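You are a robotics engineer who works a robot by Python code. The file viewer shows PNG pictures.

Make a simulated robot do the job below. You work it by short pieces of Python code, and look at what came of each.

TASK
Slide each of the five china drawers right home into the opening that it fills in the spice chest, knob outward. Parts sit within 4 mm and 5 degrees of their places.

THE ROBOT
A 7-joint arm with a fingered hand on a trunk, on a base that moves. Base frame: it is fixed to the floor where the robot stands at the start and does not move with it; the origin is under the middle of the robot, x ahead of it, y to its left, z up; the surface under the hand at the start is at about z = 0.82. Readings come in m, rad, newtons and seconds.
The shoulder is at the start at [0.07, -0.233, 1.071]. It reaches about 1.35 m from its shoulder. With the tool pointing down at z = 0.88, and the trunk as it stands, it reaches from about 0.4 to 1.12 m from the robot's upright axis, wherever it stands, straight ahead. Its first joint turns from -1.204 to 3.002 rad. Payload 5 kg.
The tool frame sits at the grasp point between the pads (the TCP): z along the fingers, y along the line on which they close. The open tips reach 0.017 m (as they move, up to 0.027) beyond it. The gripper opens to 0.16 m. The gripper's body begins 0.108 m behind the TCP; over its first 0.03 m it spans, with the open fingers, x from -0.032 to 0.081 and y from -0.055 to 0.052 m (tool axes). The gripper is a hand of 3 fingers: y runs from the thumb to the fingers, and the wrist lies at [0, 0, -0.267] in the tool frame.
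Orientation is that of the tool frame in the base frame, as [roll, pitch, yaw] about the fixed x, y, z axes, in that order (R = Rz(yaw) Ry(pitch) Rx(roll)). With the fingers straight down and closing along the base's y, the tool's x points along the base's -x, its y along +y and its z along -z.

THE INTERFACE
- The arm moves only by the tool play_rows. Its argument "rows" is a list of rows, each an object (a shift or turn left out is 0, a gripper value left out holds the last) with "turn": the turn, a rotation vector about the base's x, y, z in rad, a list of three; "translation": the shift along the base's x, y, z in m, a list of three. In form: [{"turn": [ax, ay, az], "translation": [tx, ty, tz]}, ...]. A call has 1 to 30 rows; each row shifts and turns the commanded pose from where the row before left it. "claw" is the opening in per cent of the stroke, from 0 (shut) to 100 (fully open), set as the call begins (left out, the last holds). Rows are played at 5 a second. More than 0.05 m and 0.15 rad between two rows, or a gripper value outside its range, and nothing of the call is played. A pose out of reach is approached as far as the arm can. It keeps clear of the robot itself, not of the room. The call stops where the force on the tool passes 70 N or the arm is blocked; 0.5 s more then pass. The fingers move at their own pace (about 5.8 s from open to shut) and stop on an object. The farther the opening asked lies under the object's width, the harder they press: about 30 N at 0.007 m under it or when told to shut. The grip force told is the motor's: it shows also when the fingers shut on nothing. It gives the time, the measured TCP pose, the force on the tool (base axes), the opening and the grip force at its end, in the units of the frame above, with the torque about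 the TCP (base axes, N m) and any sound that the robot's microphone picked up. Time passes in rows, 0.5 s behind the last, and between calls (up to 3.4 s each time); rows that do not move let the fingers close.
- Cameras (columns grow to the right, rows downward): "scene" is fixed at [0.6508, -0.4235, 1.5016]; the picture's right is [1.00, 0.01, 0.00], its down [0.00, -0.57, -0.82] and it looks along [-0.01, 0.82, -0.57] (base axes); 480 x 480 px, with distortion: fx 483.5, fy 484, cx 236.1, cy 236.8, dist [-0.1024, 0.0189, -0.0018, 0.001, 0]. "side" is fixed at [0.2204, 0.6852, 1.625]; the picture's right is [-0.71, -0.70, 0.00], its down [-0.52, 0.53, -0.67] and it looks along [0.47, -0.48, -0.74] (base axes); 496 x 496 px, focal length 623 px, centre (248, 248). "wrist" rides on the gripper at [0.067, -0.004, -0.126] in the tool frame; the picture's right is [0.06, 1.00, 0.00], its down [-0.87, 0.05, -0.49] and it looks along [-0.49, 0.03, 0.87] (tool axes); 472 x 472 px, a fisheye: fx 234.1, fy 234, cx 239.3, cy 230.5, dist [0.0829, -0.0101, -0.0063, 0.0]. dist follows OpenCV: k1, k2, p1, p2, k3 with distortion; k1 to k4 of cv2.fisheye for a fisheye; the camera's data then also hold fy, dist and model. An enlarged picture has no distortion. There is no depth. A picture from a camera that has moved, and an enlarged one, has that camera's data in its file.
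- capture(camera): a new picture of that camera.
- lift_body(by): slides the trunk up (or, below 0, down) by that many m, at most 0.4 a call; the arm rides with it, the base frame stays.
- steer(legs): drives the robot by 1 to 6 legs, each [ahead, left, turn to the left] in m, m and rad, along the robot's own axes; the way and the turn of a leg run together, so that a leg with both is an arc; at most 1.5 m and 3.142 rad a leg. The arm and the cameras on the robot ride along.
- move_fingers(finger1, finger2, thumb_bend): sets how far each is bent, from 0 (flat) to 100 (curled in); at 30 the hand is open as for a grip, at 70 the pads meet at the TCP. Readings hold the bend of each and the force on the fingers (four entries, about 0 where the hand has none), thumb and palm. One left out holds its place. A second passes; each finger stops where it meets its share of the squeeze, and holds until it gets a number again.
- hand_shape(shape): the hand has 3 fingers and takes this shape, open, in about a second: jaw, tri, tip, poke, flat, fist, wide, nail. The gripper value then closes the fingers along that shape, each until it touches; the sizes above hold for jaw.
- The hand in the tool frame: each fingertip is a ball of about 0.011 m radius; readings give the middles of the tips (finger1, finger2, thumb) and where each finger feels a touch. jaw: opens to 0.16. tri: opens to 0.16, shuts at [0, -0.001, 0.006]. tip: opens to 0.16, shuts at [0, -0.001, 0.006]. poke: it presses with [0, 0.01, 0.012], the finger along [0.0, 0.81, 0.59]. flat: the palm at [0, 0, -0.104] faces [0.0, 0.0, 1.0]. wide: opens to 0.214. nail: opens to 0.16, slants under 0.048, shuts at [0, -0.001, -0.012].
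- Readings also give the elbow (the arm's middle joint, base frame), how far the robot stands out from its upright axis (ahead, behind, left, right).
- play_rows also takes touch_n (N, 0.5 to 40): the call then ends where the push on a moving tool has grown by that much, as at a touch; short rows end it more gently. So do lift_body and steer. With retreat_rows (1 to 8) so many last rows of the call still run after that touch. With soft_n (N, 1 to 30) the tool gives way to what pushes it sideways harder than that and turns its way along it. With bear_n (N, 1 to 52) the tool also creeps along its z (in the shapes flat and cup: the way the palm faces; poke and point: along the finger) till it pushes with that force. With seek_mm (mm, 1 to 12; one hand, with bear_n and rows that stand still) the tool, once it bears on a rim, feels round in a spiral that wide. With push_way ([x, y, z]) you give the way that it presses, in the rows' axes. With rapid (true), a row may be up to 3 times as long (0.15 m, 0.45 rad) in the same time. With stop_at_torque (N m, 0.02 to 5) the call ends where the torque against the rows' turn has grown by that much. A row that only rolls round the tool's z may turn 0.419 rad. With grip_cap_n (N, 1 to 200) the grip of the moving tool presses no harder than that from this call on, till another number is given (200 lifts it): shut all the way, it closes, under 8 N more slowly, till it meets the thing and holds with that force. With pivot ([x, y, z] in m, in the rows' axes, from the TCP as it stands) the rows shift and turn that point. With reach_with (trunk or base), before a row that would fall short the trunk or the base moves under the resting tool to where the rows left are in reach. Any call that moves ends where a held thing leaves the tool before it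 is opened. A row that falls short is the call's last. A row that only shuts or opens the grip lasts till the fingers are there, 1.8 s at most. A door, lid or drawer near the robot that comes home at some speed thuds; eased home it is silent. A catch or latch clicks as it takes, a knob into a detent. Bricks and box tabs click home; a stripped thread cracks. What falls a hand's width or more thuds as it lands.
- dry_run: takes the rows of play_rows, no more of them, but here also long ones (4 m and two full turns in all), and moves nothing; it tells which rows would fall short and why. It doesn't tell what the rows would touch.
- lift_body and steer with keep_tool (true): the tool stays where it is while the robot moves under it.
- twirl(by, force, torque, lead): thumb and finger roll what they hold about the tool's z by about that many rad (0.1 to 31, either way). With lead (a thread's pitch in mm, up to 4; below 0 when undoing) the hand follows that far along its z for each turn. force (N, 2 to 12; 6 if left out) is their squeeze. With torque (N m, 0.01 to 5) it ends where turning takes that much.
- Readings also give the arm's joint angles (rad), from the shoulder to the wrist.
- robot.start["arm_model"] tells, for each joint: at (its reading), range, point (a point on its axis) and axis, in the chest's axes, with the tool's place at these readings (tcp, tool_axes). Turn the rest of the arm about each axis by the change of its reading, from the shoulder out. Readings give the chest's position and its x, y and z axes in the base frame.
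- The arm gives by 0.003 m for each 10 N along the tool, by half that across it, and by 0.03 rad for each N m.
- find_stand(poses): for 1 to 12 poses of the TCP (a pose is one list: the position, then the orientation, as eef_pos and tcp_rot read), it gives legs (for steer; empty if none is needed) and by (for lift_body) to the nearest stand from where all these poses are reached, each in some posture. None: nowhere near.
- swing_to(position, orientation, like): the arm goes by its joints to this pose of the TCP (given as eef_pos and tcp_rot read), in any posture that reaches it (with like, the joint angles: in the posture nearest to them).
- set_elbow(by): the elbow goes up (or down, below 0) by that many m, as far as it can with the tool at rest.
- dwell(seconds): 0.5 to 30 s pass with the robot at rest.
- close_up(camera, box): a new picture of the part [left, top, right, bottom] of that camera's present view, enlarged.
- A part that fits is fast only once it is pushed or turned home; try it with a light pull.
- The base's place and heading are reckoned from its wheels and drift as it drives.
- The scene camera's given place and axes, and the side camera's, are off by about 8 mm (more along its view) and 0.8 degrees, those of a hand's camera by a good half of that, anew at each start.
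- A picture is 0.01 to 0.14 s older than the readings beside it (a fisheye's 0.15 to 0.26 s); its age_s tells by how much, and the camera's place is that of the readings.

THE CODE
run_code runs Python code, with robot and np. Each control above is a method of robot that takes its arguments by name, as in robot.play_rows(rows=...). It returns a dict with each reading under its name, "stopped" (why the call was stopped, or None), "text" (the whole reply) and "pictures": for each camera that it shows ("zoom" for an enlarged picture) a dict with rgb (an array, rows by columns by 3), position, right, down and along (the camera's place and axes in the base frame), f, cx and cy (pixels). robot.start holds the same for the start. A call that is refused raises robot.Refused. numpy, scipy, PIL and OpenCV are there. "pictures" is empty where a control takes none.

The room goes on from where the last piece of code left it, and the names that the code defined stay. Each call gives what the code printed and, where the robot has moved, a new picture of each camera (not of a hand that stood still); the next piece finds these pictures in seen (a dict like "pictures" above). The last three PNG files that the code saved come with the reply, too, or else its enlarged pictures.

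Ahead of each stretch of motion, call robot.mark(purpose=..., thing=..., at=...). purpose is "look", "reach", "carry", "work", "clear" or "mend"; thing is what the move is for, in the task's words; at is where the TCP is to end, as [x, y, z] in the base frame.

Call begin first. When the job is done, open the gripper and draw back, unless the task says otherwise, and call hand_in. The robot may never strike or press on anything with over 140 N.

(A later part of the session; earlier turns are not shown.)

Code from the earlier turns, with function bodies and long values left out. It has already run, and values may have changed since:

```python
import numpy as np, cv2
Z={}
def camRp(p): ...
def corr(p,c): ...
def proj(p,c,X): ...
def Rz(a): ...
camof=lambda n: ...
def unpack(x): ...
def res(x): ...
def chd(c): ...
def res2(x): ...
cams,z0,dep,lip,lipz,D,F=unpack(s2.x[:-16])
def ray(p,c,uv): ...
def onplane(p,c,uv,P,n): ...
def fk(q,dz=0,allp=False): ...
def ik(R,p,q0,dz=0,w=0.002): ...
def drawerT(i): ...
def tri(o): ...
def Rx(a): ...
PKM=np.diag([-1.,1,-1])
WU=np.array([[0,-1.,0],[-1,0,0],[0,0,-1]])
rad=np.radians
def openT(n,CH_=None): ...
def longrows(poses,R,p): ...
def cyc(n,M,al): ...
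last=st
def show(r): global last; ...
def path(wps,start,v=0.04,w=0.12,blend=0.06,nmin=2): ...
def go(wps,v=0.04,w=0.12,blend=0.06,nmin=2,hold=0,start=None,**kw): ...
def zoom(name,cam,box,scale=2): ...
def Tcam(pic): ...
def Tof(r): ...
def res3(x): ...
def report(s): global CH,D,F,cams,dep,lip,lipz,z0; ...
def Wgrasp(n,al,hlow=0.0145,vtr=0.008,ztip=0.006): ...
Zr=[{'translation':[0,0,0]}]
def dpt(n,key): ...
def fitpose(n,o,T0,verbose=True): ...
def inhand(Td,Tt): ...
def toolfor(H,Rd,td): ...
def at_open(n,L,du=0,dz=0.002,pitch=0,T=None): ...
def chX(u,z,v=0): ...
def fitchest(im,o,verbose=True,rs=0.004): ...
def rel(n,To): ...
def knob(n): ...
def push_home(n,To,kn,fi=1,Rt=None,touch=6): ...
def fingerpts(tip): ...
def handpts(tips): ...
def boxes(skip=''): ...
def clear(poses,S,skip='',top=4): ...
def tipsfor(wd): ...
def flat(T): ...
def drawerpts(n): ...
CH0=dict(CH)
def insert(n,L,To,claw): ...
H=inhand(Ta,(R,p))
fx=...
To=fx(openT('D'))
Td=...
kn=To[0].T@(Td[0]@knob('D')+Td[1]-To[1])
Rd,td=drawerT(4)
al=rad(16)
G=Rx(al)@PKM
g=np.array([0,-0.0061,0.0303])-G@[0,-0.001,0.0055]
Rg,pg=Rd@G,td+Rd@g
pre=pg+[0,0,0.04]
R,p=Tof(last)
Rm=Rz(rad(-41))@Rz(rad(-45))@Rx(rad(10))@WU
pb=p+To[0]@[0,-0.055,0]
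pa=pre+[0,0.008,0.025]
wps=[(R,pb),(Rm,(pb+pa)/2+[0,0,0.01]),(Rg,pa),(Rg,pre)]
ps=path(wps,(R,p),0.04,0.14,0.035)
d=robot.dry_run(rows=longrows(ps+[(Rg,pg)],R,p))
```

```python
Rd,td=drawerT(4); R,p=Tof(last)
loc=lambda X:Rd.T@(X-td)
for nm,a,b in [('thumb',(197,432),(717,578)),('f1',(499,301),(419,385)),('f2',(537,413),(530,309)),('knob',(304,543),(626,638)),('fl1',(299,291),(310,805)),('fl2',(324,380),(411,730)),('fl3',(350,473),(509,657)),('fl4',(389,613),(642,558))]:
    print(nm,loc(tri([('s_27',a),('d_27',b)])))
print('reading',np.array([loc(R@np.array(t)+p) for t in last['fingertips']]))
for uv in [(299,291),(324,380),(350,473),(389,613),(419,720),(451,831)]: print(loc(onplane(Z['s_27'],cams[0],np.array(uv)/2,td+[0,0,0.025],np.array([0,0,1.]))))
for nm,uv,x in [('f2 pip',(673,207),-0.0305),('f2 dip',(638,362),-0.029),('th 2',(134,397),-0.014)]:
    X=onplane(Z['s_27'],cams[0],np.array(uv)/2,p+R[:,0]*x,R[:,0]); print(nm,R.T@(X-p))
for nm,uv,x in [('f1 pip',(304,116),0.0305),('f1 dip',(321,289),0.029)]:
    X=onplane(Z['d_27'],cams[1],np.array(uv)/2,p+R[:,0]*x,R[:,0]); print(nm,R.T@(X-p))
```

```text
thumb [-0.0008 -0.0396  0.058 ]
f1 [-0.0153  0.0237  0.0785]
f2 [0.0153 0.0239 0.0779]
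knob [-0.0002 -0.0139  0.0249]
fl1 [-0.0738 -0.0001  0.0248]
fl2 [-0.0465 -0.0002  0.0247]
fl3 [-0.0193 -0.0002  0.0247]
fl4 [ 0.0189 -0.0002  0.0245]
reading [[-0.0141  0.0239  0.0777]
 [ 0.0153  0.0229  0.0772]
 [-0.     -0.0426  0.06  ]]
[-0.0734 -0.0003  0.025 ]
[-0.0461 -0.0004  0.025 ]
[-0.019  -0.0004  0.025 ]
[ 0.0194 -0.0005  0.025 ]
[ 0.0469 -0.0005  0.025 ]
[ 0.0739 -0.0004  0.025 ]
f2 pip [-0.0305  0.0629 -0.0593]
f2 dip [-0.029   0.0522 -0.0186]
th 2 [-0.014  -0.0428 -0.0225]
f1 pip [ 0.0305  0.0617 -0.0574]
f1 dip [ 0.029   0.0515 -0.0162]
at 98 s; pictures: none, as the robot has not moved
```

```python
g=np.array([0,-0.0061,0.0306])-G@[0,0.003,0.0055]
Rg,pg=Rd@G,td+Rd@g
robot.mark(purpose='reach',thing='long china drawer',at=pg.tolist())
r=go([(Rg,pg)],v=0.018)
R,p=Tof(last); print('reading',np.array([loc(R@np.array(t)+p) for t in last['fingertips']]))
zoom('w_28','wrist',[130,90,350,310]); zoom('s_28','scene',[295,300,375,380]); zoom('d_28','side',[175,160,258,243])
```

```text
{'stopped': None, 't': 99.0, 'eef_pos': [0.8191, 0.1609, 0.8676], 'tcp_rot': [2.863, 0.005, 1.619], 'force': [0.1, -0.6, -0.7], 'moment': [0.01, -0.03, -0.03], 'gripper_width': 0.046, 'finger_force': 0.1, 'bend': [59.0, 59.0, 59.0], 'finger forces': [0.0, 0.0, 0.0, 0.0, 0.0, 0.2], 'fingertips': [[0.015, 0.0333, 0.0061], [-0.0144, 0.0324, 0.0061], [0.0004, -0.0354, 0.0052]], 'joint angles': [2.016, 0.073, -1.887, 1.574, -1.258, 0.161, 3.025]}
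{"joints allow a turn about the tool's z of": [0.0, -6.283]}
rows 5 err mm [ 2.1683 -0.3026 -0.1879] deg [-0.1485 -0.0174 -0.3353]
reading [[-0.0144  0.0254  0.0382]
 [ 0.015   0.0244  0.038 ]
 [-0.0001 -0.0409  0.0201]]
at 99 s; pictures: scene, wrist, side, w_28.png, s_28.png, d_28.png
```

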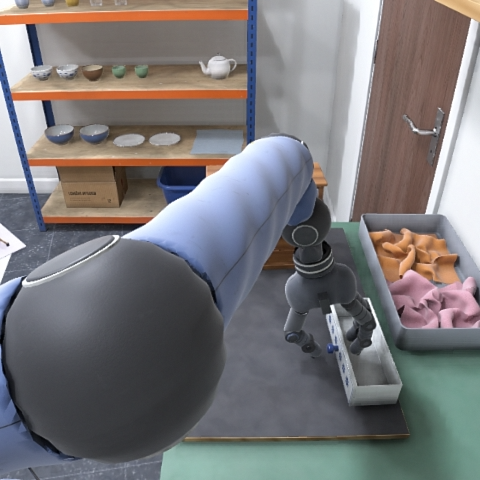

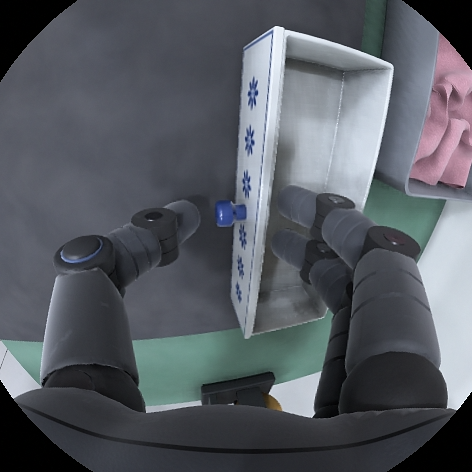

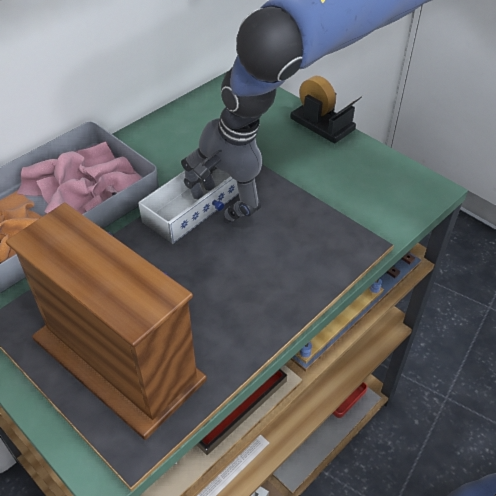

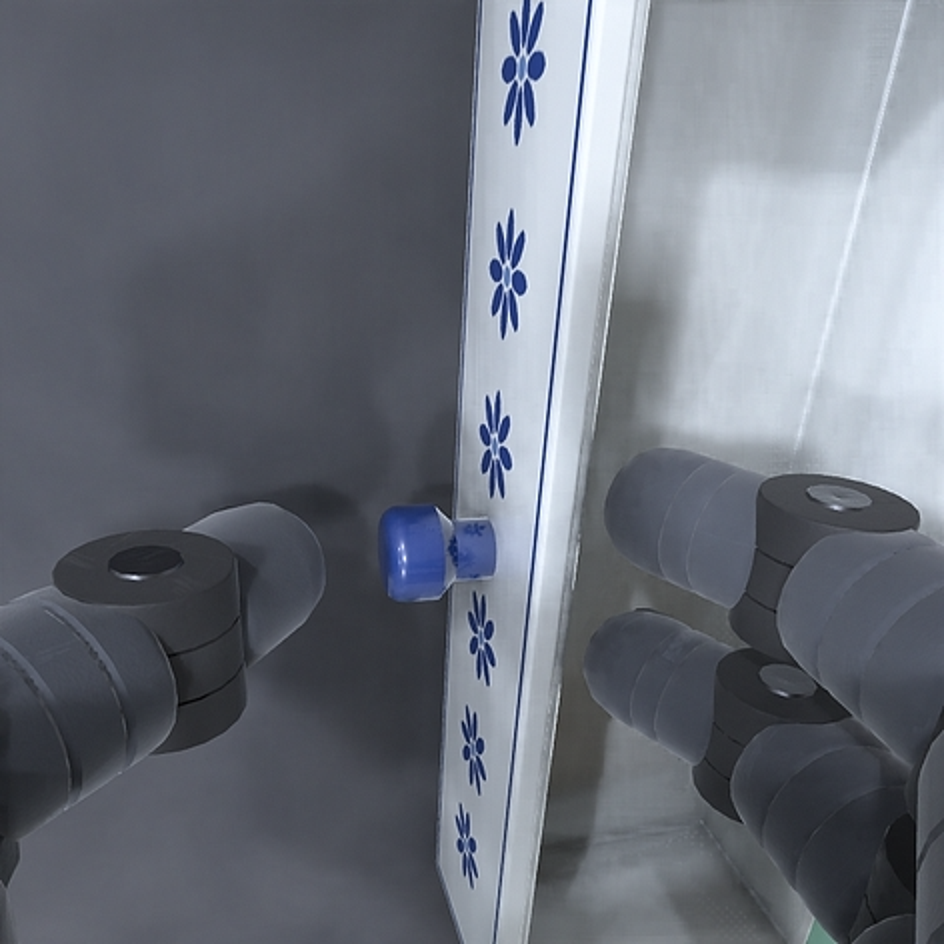

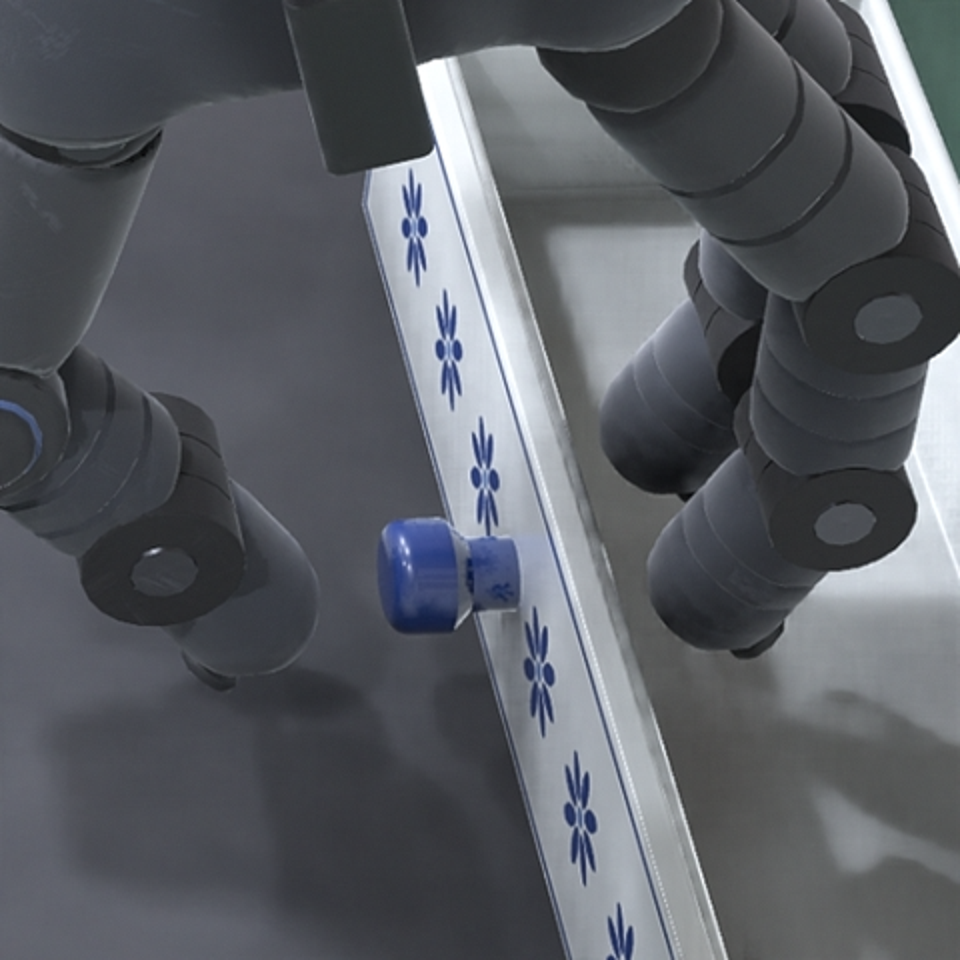

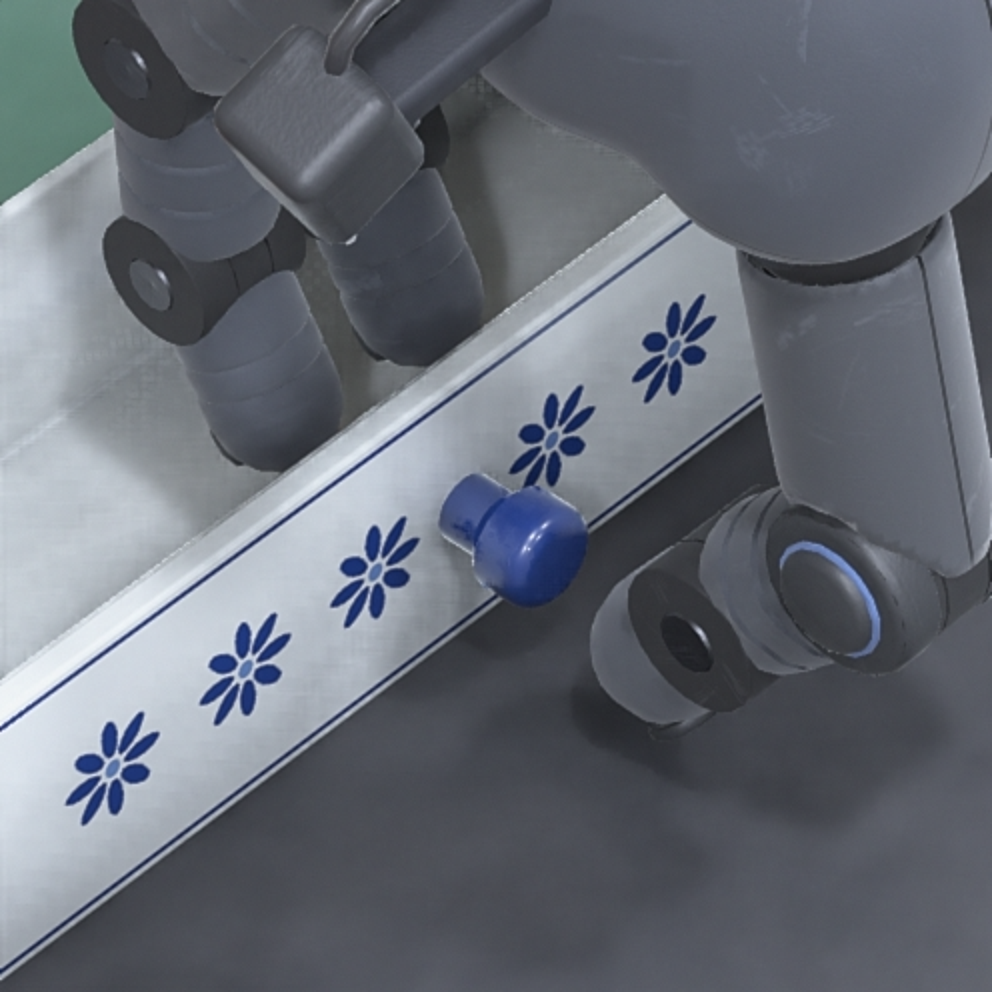

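```python
print(loc(tri([('s_28',(252,608)),('d_28',(661,652))])))
r=show(robot.play_rows(rows=[{'translation':[0,0,0.001]}]+Zr,claw=8))
R,p=Tof(last); print('reading',np.array([loc(R@np.array(t)+p) for t in last['fingertips']])); print('touch',[loc(R@np.array(t)+p) for t in last['touch'] if t is not None])
zoom('w_29','wrist',[130,90,350,310]); zoom('s_29','scene',[295,290,410,405]); zoom('d_29','side',[135,140,255,260])
```

```text
[ 0.0005 -0.0392  0.0193]
{'stopped': None, 't': 99.9, 'eef_pos': [0.8191, 0.1621, 0.8675], 'tcp_rot': [2.864, 0.005, 1.619], 'force': [-1.4, -0.2, -1.0], 'moment': [0.0, 0.03, 0.03], 'gripper_width': 0.0234, 'finger_force': 29.8, 'bend': [65.0, 65.0, 64.0], 'finger forces': [4.8, 6.0, 0.0, 0.0, 11.3, 0.0], 'fingertips': [[0.015, 0.0209, 0.005], [-0.0144, 0.0207, 0.0061], [-0.0004, -0.0218, 0.0042]], 'joint angles': [2.014, 0.073, -1.887, 1.571, -1.257, 0.162, 3.023]}
{'touch': [[0.0148, 0.0129, 0.0029], [-0.0151, 0.013, 0.0034], [0.0, -0.0128, 0.0069]], "joints allow a turn about the tool's z of": [0.0, -6.283]}
reading [[-0.0144  0.0136  0.0366]
 [ 0.015   0.0135  0.0355]
 [ 0.0008 -0.0278  0.0256]]
touch [array([-0.0142,  0.0053,  0.0364]), array([0.0157, 0.0054, 0.036 ]), array([ 0.0005, -0.0184,  0.0255])]
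at 100 s; pictures: scene, wrist, side, w_29.png, s_29.png, d_29.png
```

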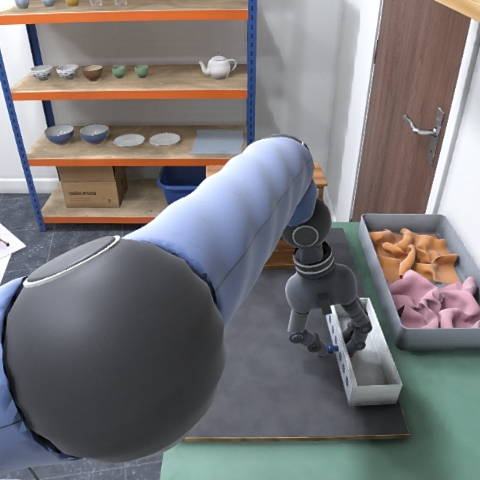

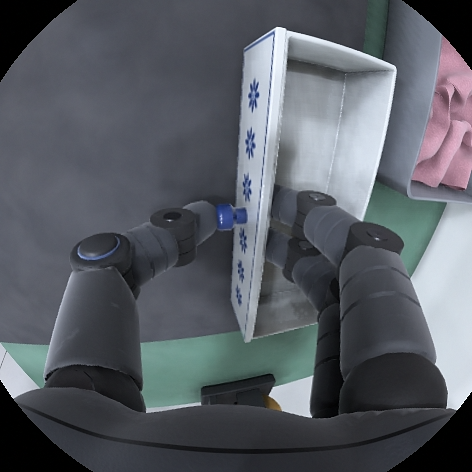

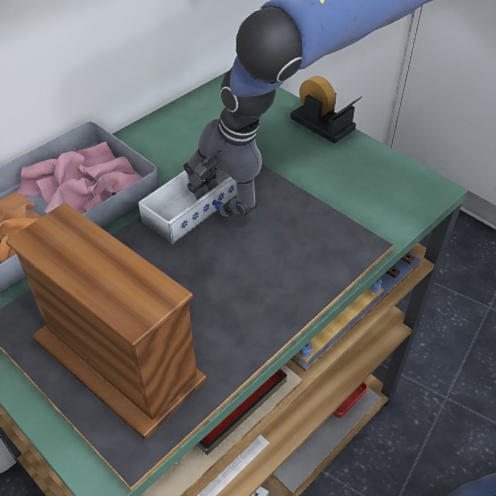

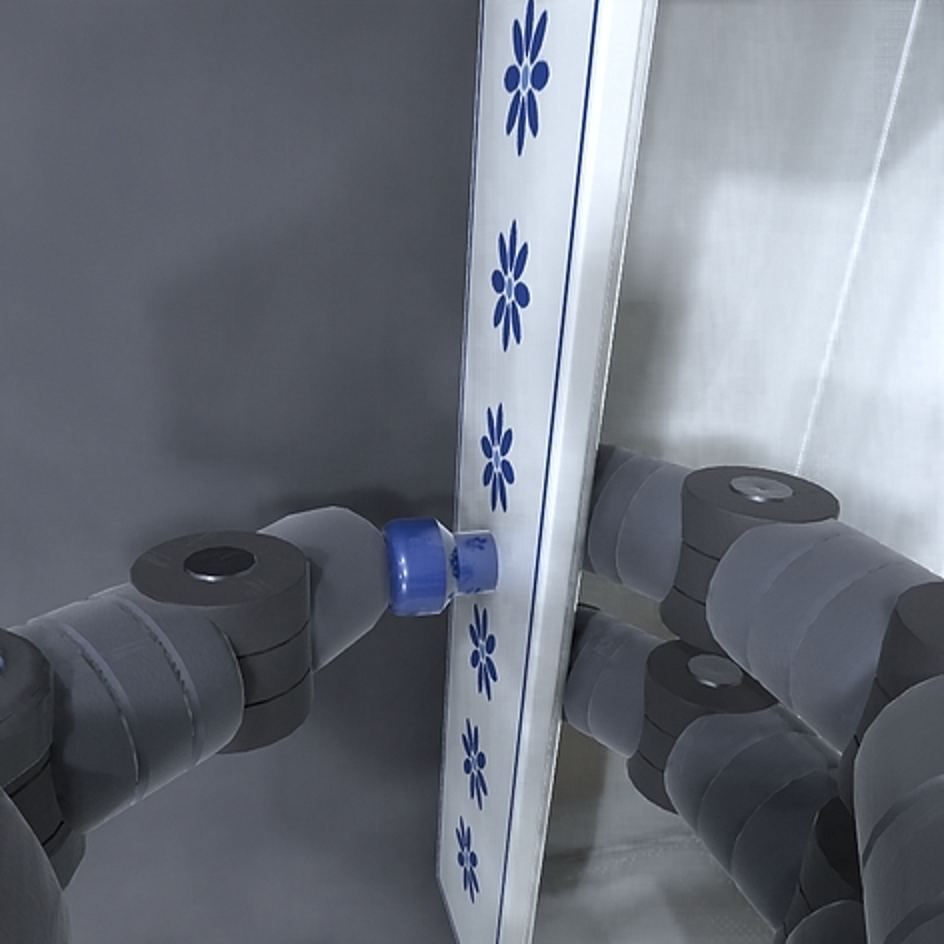

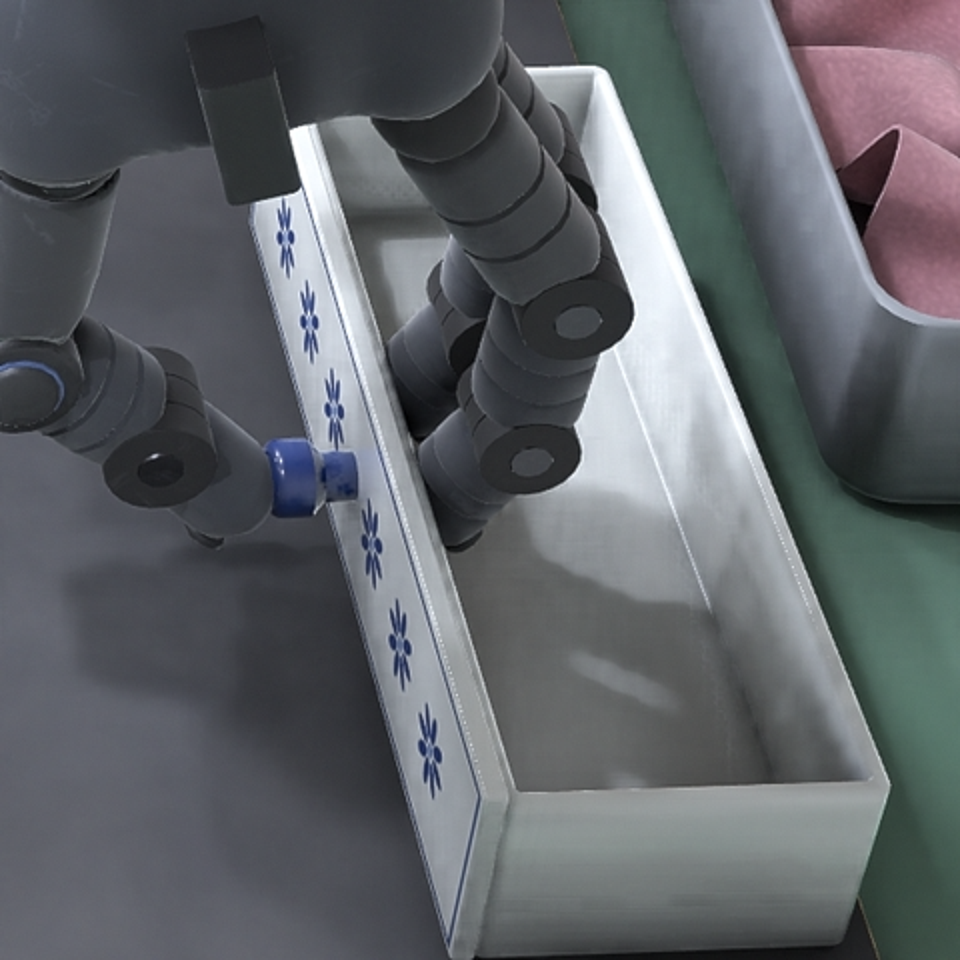

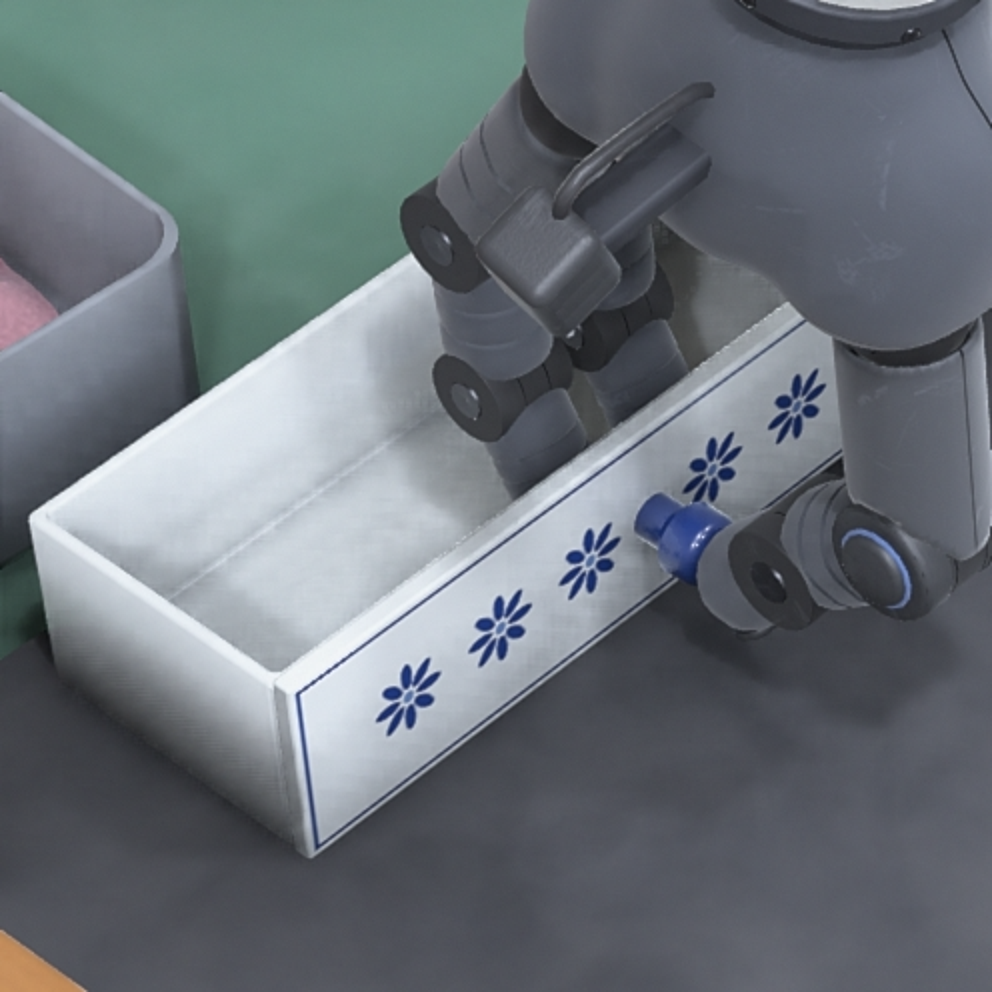

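```python
r=show(robot.play_rows(rows=Zr,claw=0))
if last['finger forces'][4]>18:
    R,p=Tof(last)
    robot.mark(purpose='carry',thing='long china drawer',at=(openT('E')[1]+[0.004,-0.055,0.036]).tolist())
    r=go([(R,p+[-0.002,0,0.014])],v=0.007,hold=1)
zoom('w_30','wrist',[130,90,350,310]); zoom('s_30','scene',[295,285,415,405]); zoom('d_30','side',[135,135,255,255])
```

```text
{'stopped': None, 't': 101.0, 'eef_pos': [0.8198, 0.161, 0.8688], 'tcp_rot': [2.867, 0.002, 1.617], 'force': [0.5, 0.5, -1.3], 'moment': [0.04, 0.16, -0.01], 'gripper_width': 0.0234, 'finger_force': 29.7, 'bend': [65.0, 65.0, 64.0], 'finger forces': [12.9, 12.8, 0.1, 0.0, 25.5, 0.1], 'fingertips': [[0.0147, 0.0198, 0.0055], [-0.015, 0.02, 0.0066], [-0.0004, -0.0209, 0.0047]], 'joint angles': [2.014, 0.075, -1.887, 1.569, -1.258, 0.166, 3.019]}
{'mean force': [-0.08, 0.17, -0.2], 'touch': [[0.015, 0.013, 0.0022], [-0.0149, 0.0127, 0.0039], [0.0003, -0.0126, 0.0063]], "joints allow a turn about the tool's z of": [0.0, -6.283]}
{'stopped': None, 't': 103.2, 'eef_pos': [0.8186, 0.1618, 0.8843], 'tcp_rot': [2.867, 0.003, 1.627], 'force': [-0.3, 0.2, -5.0], 'moment': [0.02, 0.19, -0.03], 'gripper_width': 0.0233, 'finger_force': 30.2, 'bend': [65.0, 65.0, 64.0], 'finger forces': [12.6, 12.8, 0.0, 0.0, 25.4, 0.1], 'fingertips': [[0.0147, 0.0198, 0.0055], [-0.015, 0.02, 0.0066], [-0.0004, -0.0209, 0.0047]], 'joint angles': [2.028, 0.077, -1.873, 1.567, -1.271, 0.178, 3.009]}
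{'touch': [[0.0147, 0.0125, 0.0024], [-0.0152, 0.0122, 0.0029], [0.0001, -0.0128, 0.0063]], "joints allow a turn about the tool's z of": [0.0, -6.283]}
rows 6 err mm [ 1.1582  0.4644 -0.2305] deg [-0.0753  0.0221  0.4443]
at 103 s; pictures: scene, wrist, side, w_30.png, s_30.png, d_30.png
```

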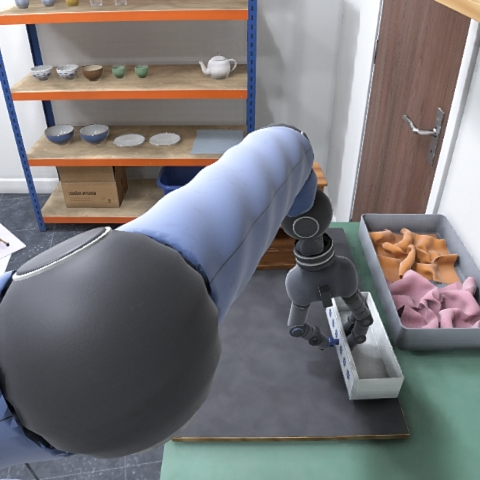

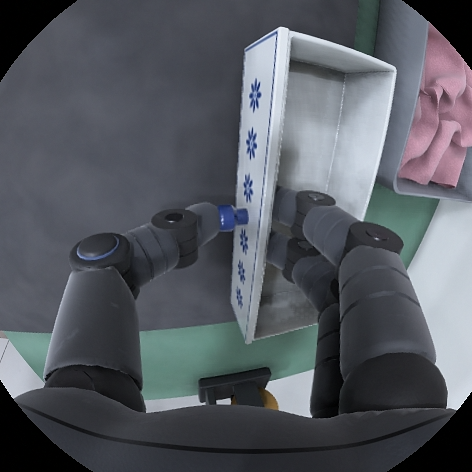

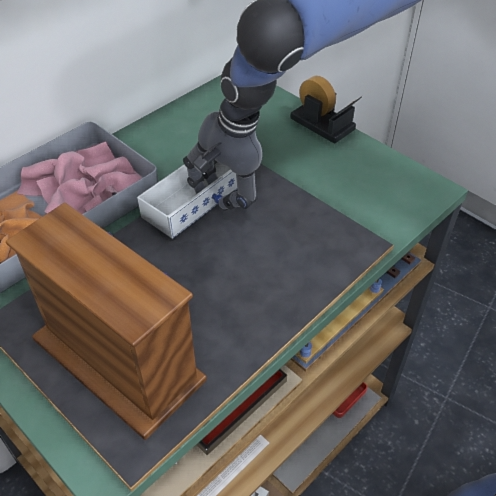

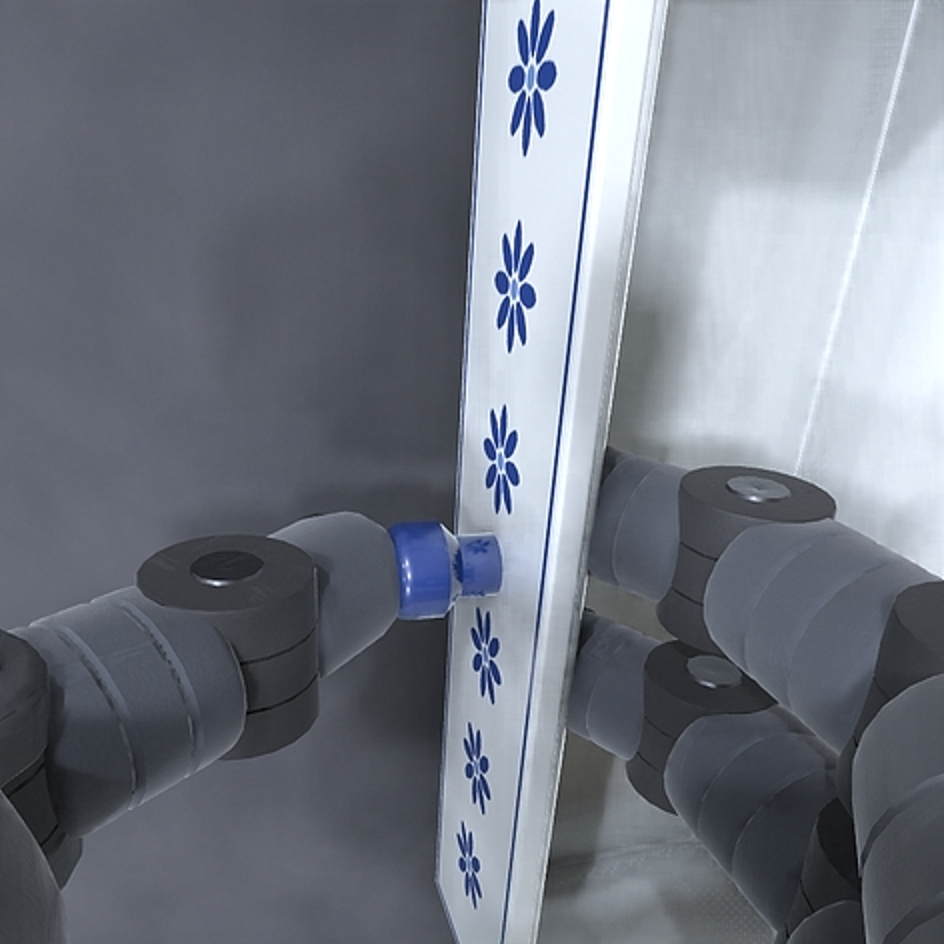

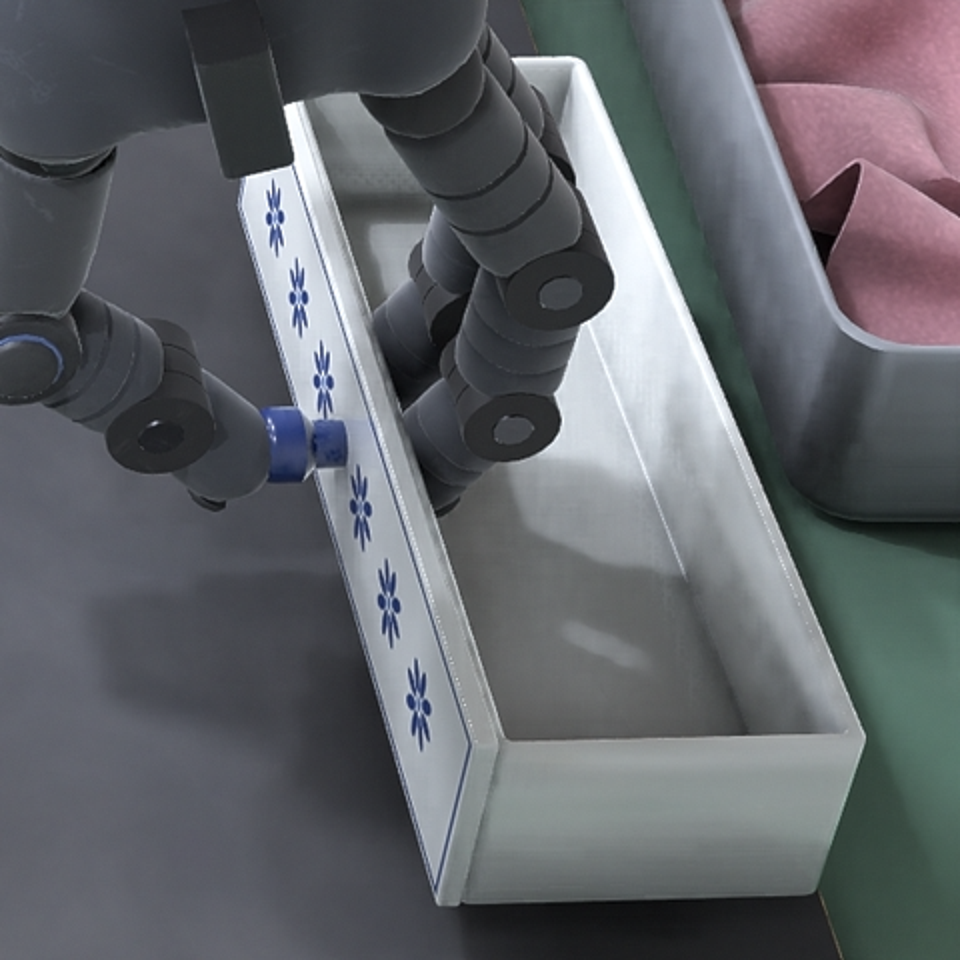

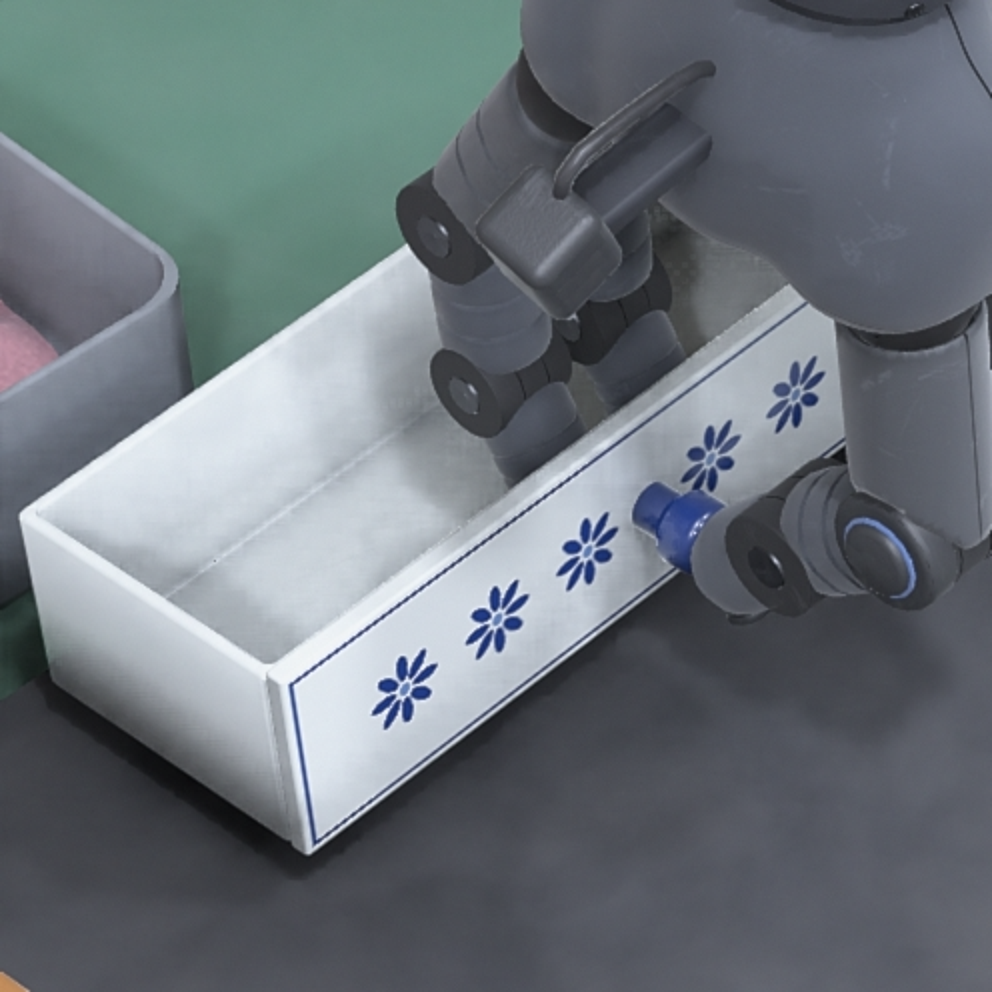

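```python
_dpt=dpt
FL=[-0.0737,-0.0465,-0.0192,0.0192,0.0465,0.0737]
def dpt(n,key):
    if isinstance(key,int): return np.array([FL[key],-0.0003,0.0248])
    return _dpt(n,key)
oE={'s_30':{0:(275,218),1:(298,298),2:(323,383),3:(360,508),4:(389,604),5:(419,705),(1,'f','t'):(473,745),(1,'f','b'):(436,906),(1,'b','t'):(867,738),(1,'b','b'):(817,894),(-1,'b','t'):(583,55)},
    'd_30':{0:(404,690),1:(497,620),2:(587,552),3:(710,458),4:(795,394),(-1,'b','t'):(17,513),(-1,'f','b'):(309,856),(-1,'f','t'):(283,682)}}
ow={'w_30':{0:(531,78),1:(515,288),2:(501,461),3:(485,657),4:(476,769),5:(468,865)}}
Te=fitpose('E',oE,(Rd,td+[0,0,0.014])); Te2=fitpose('E',{**oE,**ow},(Rd,td+[0,0,0.014]))
R,p=Tof(last); H=inhand(Te,(R,p)); print((np.array(last['fingertips'])-H[1])@H[0])
for nm,uv,x in [('f2 pip',(560,291),-0.0305),('f2 dip',(513,427),-0.029)]:
    X=onplane(Z['s_30'],cams[0],np.array(uv)/2,p+R[:,0]*x,R[:,0]); print(nm,R.T@(X-p),Te[0].T@(X-Te[1]))
for nm,uv,x in [('f2 pip edge',(614,288),-0.029),('f2 dip edge',(561,424),-0.028)]:
    X=onplane(Z['s_30'],cams[0],np.array(uv)/2,p+R[:,0]*x,R[:,0]); print(nm,Te[0].T@(X-Te[1]))
wps=[(R,p+[-0.02,0.004,0.008]),at_open('E',-0.06,dz=-0.004),at_open('E',-0.008)]
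c=clear(path(wps,(R,p),0.02,0.1,0.05),np.vstack([handpts(last['fingertips']),drawerpts('E')]),skip='E',top=6)
```

```text
rms 1.32 d(u,v,z) mm [-0.6197 -1.1411  1.9718] deg [-0.9115 -0.3955  0.1564]
rms 2.8 d(u,v,z) mm [ 0.0913 -0.817   2.3434] deg [-0.9223 -0.7396 -0.0285]
[[-0.0133  0.0121  0.0344]
 [ 0.0164  0.0126  0.0333]
 [ 0.0018 -0.0271  0.0234]]
f2 pip [-0.0305  0.0545 -0.0559] [0.0323 0.0277 0.103 ]
f2 dip [-0.029   0.04   -0.0167] [0.0306 0.025  0.0613]
f2 pip edge [0.0308 0.0397 0.102 ]
f2 dip edge [0.0296 0.0358 0.0608]
clear [('chest', 6.3, 21), ('A', 11.8, 21), ('C', 11.8, 21), ('board', 15.9, 0), ('Aknob', 20.5, 21), ('Cknob', 20.8, 21)]
at 103 s; pictures: none, as the robot has not moved
```

```python
robot.mark(purpose='carry',thing='long china drawer',at=at_open('E',0.033)[1].tolist())
r=go(wps,v=0.02,w=0.1,blend=0.05,hold=1)
zoom('w_31','wrist',[150,10,470,350]); zoom('s_31','scene',[200,180,332,312]); zoom('d_31','side',[120,250,240,370])
```

```text
{'stopped': None, 't': 108.1, 'eef_pos': [0.7104, 0.3295, 0.9195], 'tcp_rot': [2.848, -0.005, -3.08], 'force': [0.5, 0.6, -4.4], 'moment': [-0.23, -0.03, -0.01], 'gripper_width': 0.0231, 'finger_force': 30.1, 'bend': [66.0, 66.0, 64.0], 'finger forces': [12.5, 12.3, 0.1, 0.1, 24.9, 0.0], 'fingertips': [[0.0142, 0.0191, 0.0046], [-0.015, 0.02, 0.0066], [-0.0004, -0.0209, 0.0047]], 'joint angles': [2.093, -0.028, -1.876, 1.522, -0.935, 0.534, 1.662]}
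{'touch': [[0.0147, 0.0127, 0.0035], [-0.0147, 0.0136, 0.0036], [0.0002, -0.013, 0.0056]], "joints allow a turn about the tool's z of": [1.571, -3.316]}
rows 23 err mm [-2.3674  0.5535 -0.3171] deg [ 0.1659 -0.0232 -0.3931]
at 108 s; pictures: scene, wrist, side, w_31.png, s_31.png, d_31.png
```

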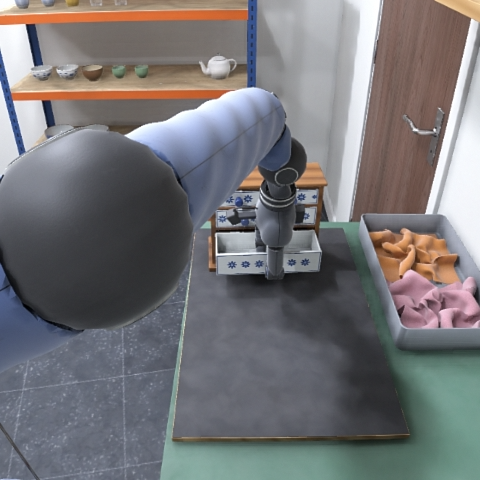

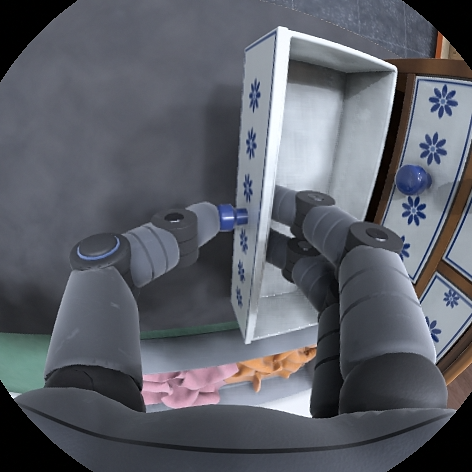

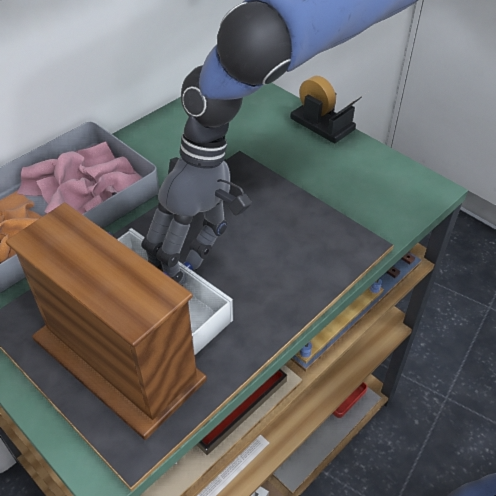

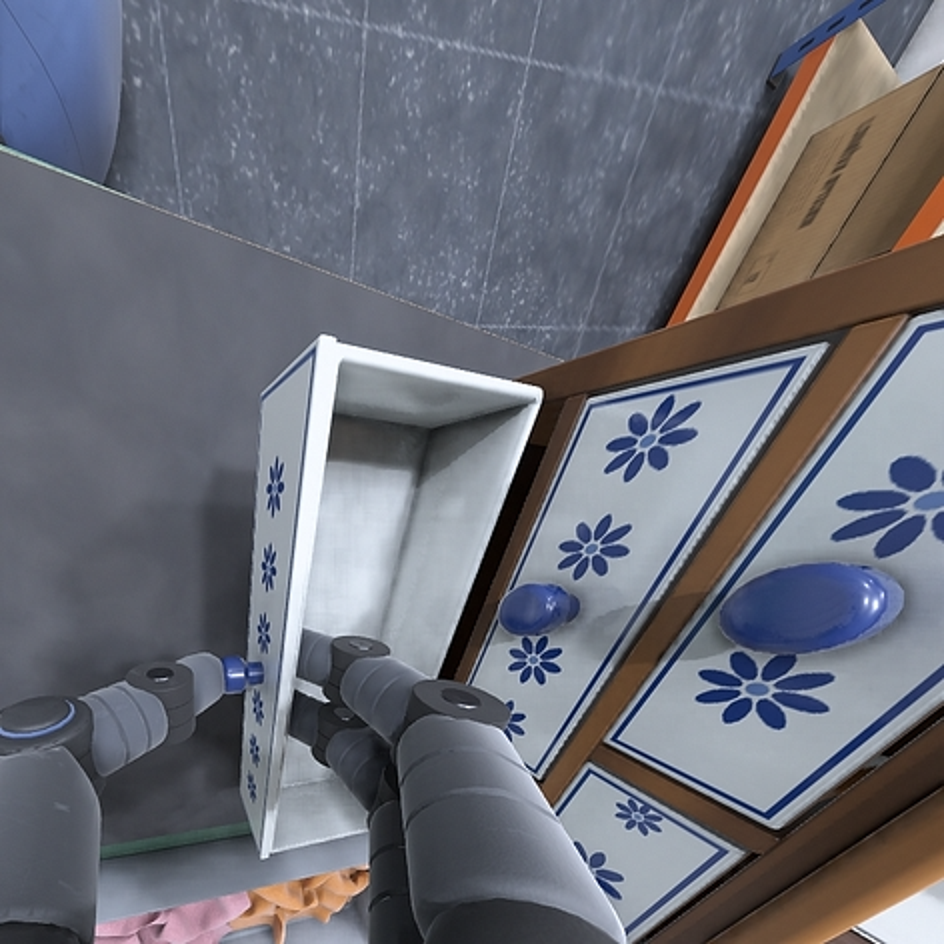

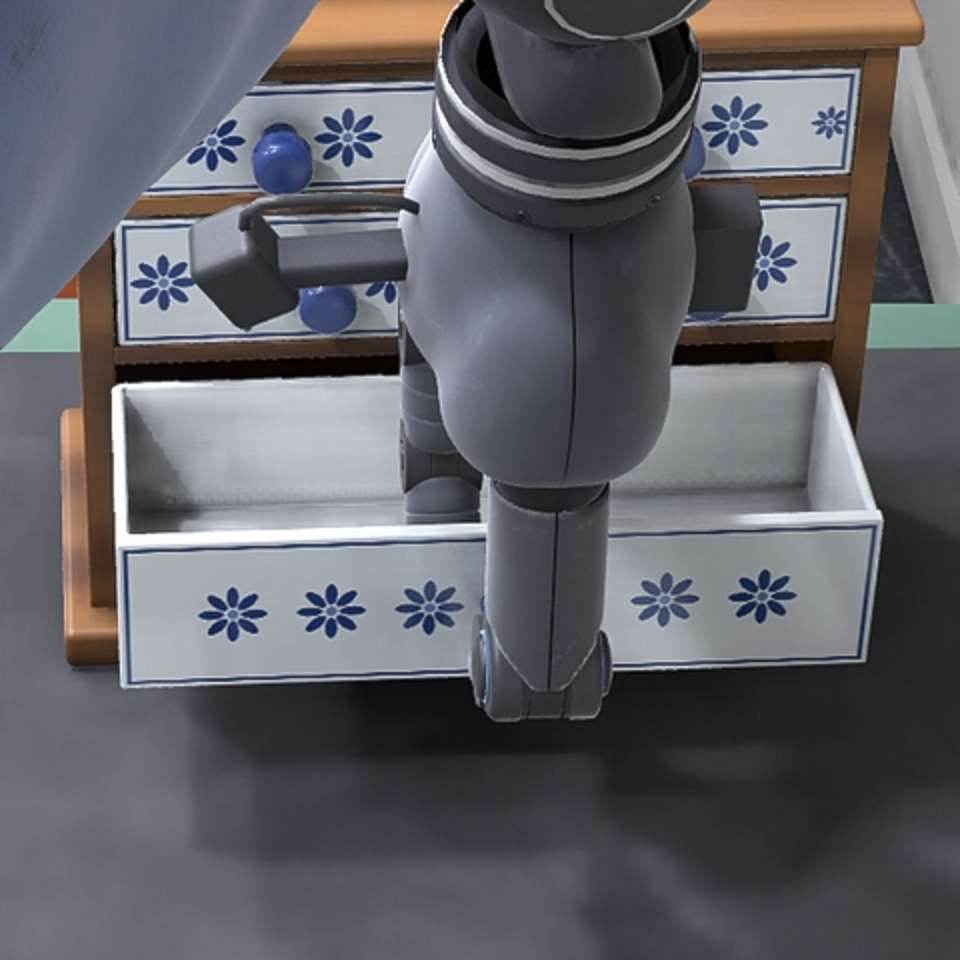

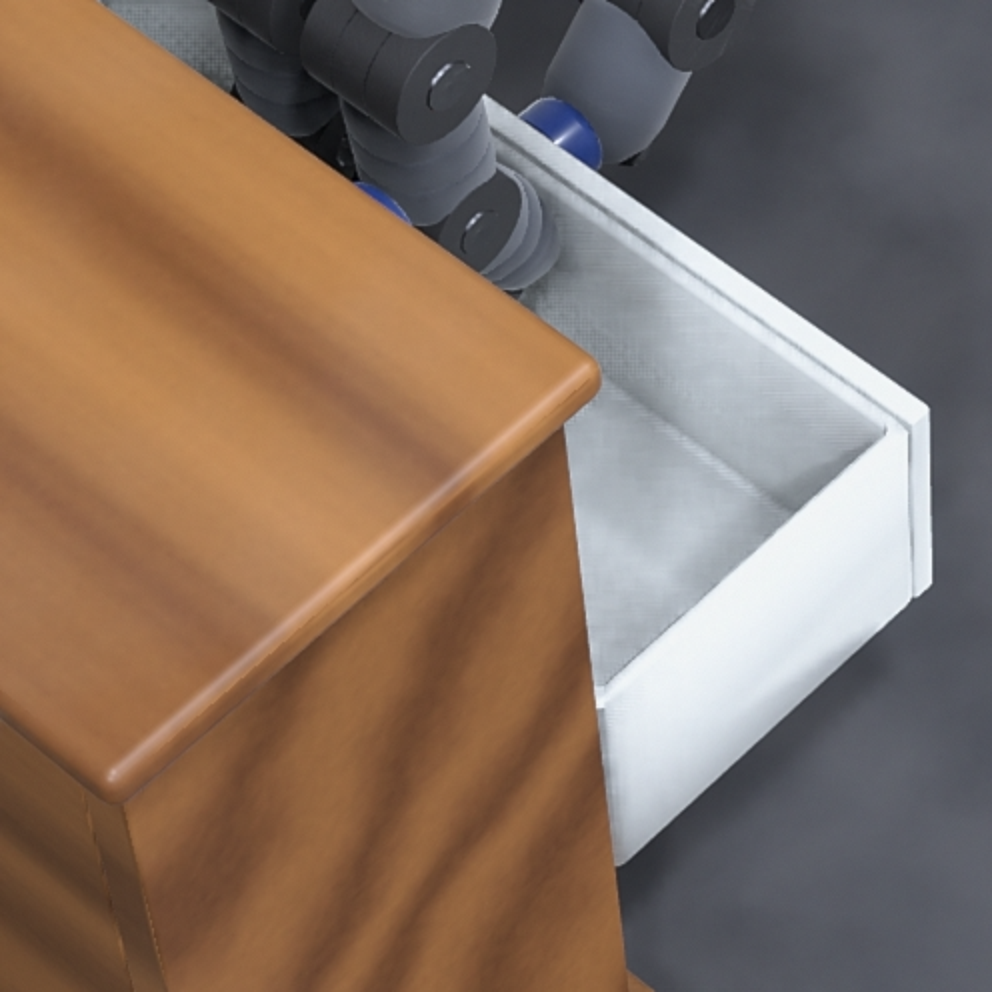

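```python
zoom('d_32','side',[100,215,183,298]); zoom('w_32','wrist',[350,30,450,130])
oE={'s_31':{0:(233,614),1:(331,611),2:(429,607),4:(665,600),5:(762,597),(-1,'f','t'):(115,541),(1,'f','t'):(883,516),(-1,'f','b'):(121,689),(1,'f','b'):(867,662),(-1,'b','t'):(111,384),(1,'b','t'):(830,362)},
    'd_31':{(-1,'f','t'):(930,408),(-1,'f','b'):(933,584),(-1,'b','b'):(619,868)}}
R,p=Tof(last); Te=fitpose('E',oE,(R@H[0],p+R@H[1])); H=inhand(Te,(R,p)); rel('E',openT('E',CH0))
ow={'w_31':{0:(275,487),1:(269,567),2:(264,632),3:(258,708),4:(255,751),5:(252,787),(-1,'f','t'):(321,334),(-1,'f','b'):(261,394),(-1,'b','t'):(545,388),(1,'f','t'):(262,859),(1,'f','b'):(240,795)}}
Hf=H; Tw=fitpose('E',ow,Te); H=inhand(Tw,(R,p))
fx=fitchest('w_31',[('0','z2',567,399),('0','z3',587,394),('0','z4',853,327),('0','z5',908,313),('t1','z5',603,741),('t2','z5',588,760)]); rel('E',fx(openT('E'))); H=Hf
fitchest('s_31',[('-w','zp',91,606),('0','z2',115,365),('0','z3',114,347),('W','z2',834,340),('W','z3',835,323),('W','z5',851,176)])
```

```text
rms 1.97 d(u,v,z) mm [0.893  1.1363 0.8349] deg [-0.1221 -0.1519 -0.0451]
angles pitch/roll/yaw [ 0.0413 -0.1861 -0.4385]
(-1, 'b', 'b') [-106.2132   -7.0659    2.6655]
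(1, 'b', 'b') [102.0861  -8.6601   3.3415]
(-1, 'b', 't') [-106.3687   -7.0997   50.4944]
(1, 'b', 't') [101.9306  -8.694   51.1704]
(0, 'f', 'b') [ -2.6734 -87.5602   2.9451]
tips [[ -16.2999  -77.5375   37.2261]
 [  12.9005  -76.2849   35.4312]
 [  -2.0049 -115.881    25.4533]]
rms 0.62 d(u,v,z) mm [-0.2023  0.0618  0.7095] deg [ 0.5285 -0.0555  0.3247]
w_31 rms 2.24 d mm [1.0918 2.9868 0.3331] deg [-0.0326 -0.1437  0.0342]
angles pitch/roll/yaw [ 0.6114 -0.1027 -0.1479]
(-1, 'b', 'b') [-107.0607   -8.601     3.3496]
(1, 'b', 'b') [101.2448  -9.1408   3.7202]
(-1, 'b', 't') [-107.1471   -9.1112   51.176 ]
(1, 'b', 't') [101.1584  -9.6511  51.5466]
(0, 'f', 'b') [ -3.113  -88.5657   2.6843]
tips [[ -16.4467  -78.6227   36.2968]
 [  12.7499  -77.3862   34.4309]
 [  -2.2037 -116.966    24.4604]]
s_31 rms 0.55 d mm [1.1072 1.9918 0.0685] deg [ 0.1732 -0.014  -0.1078]
at 108 s; pictures: d_32.png, w_32.png
```

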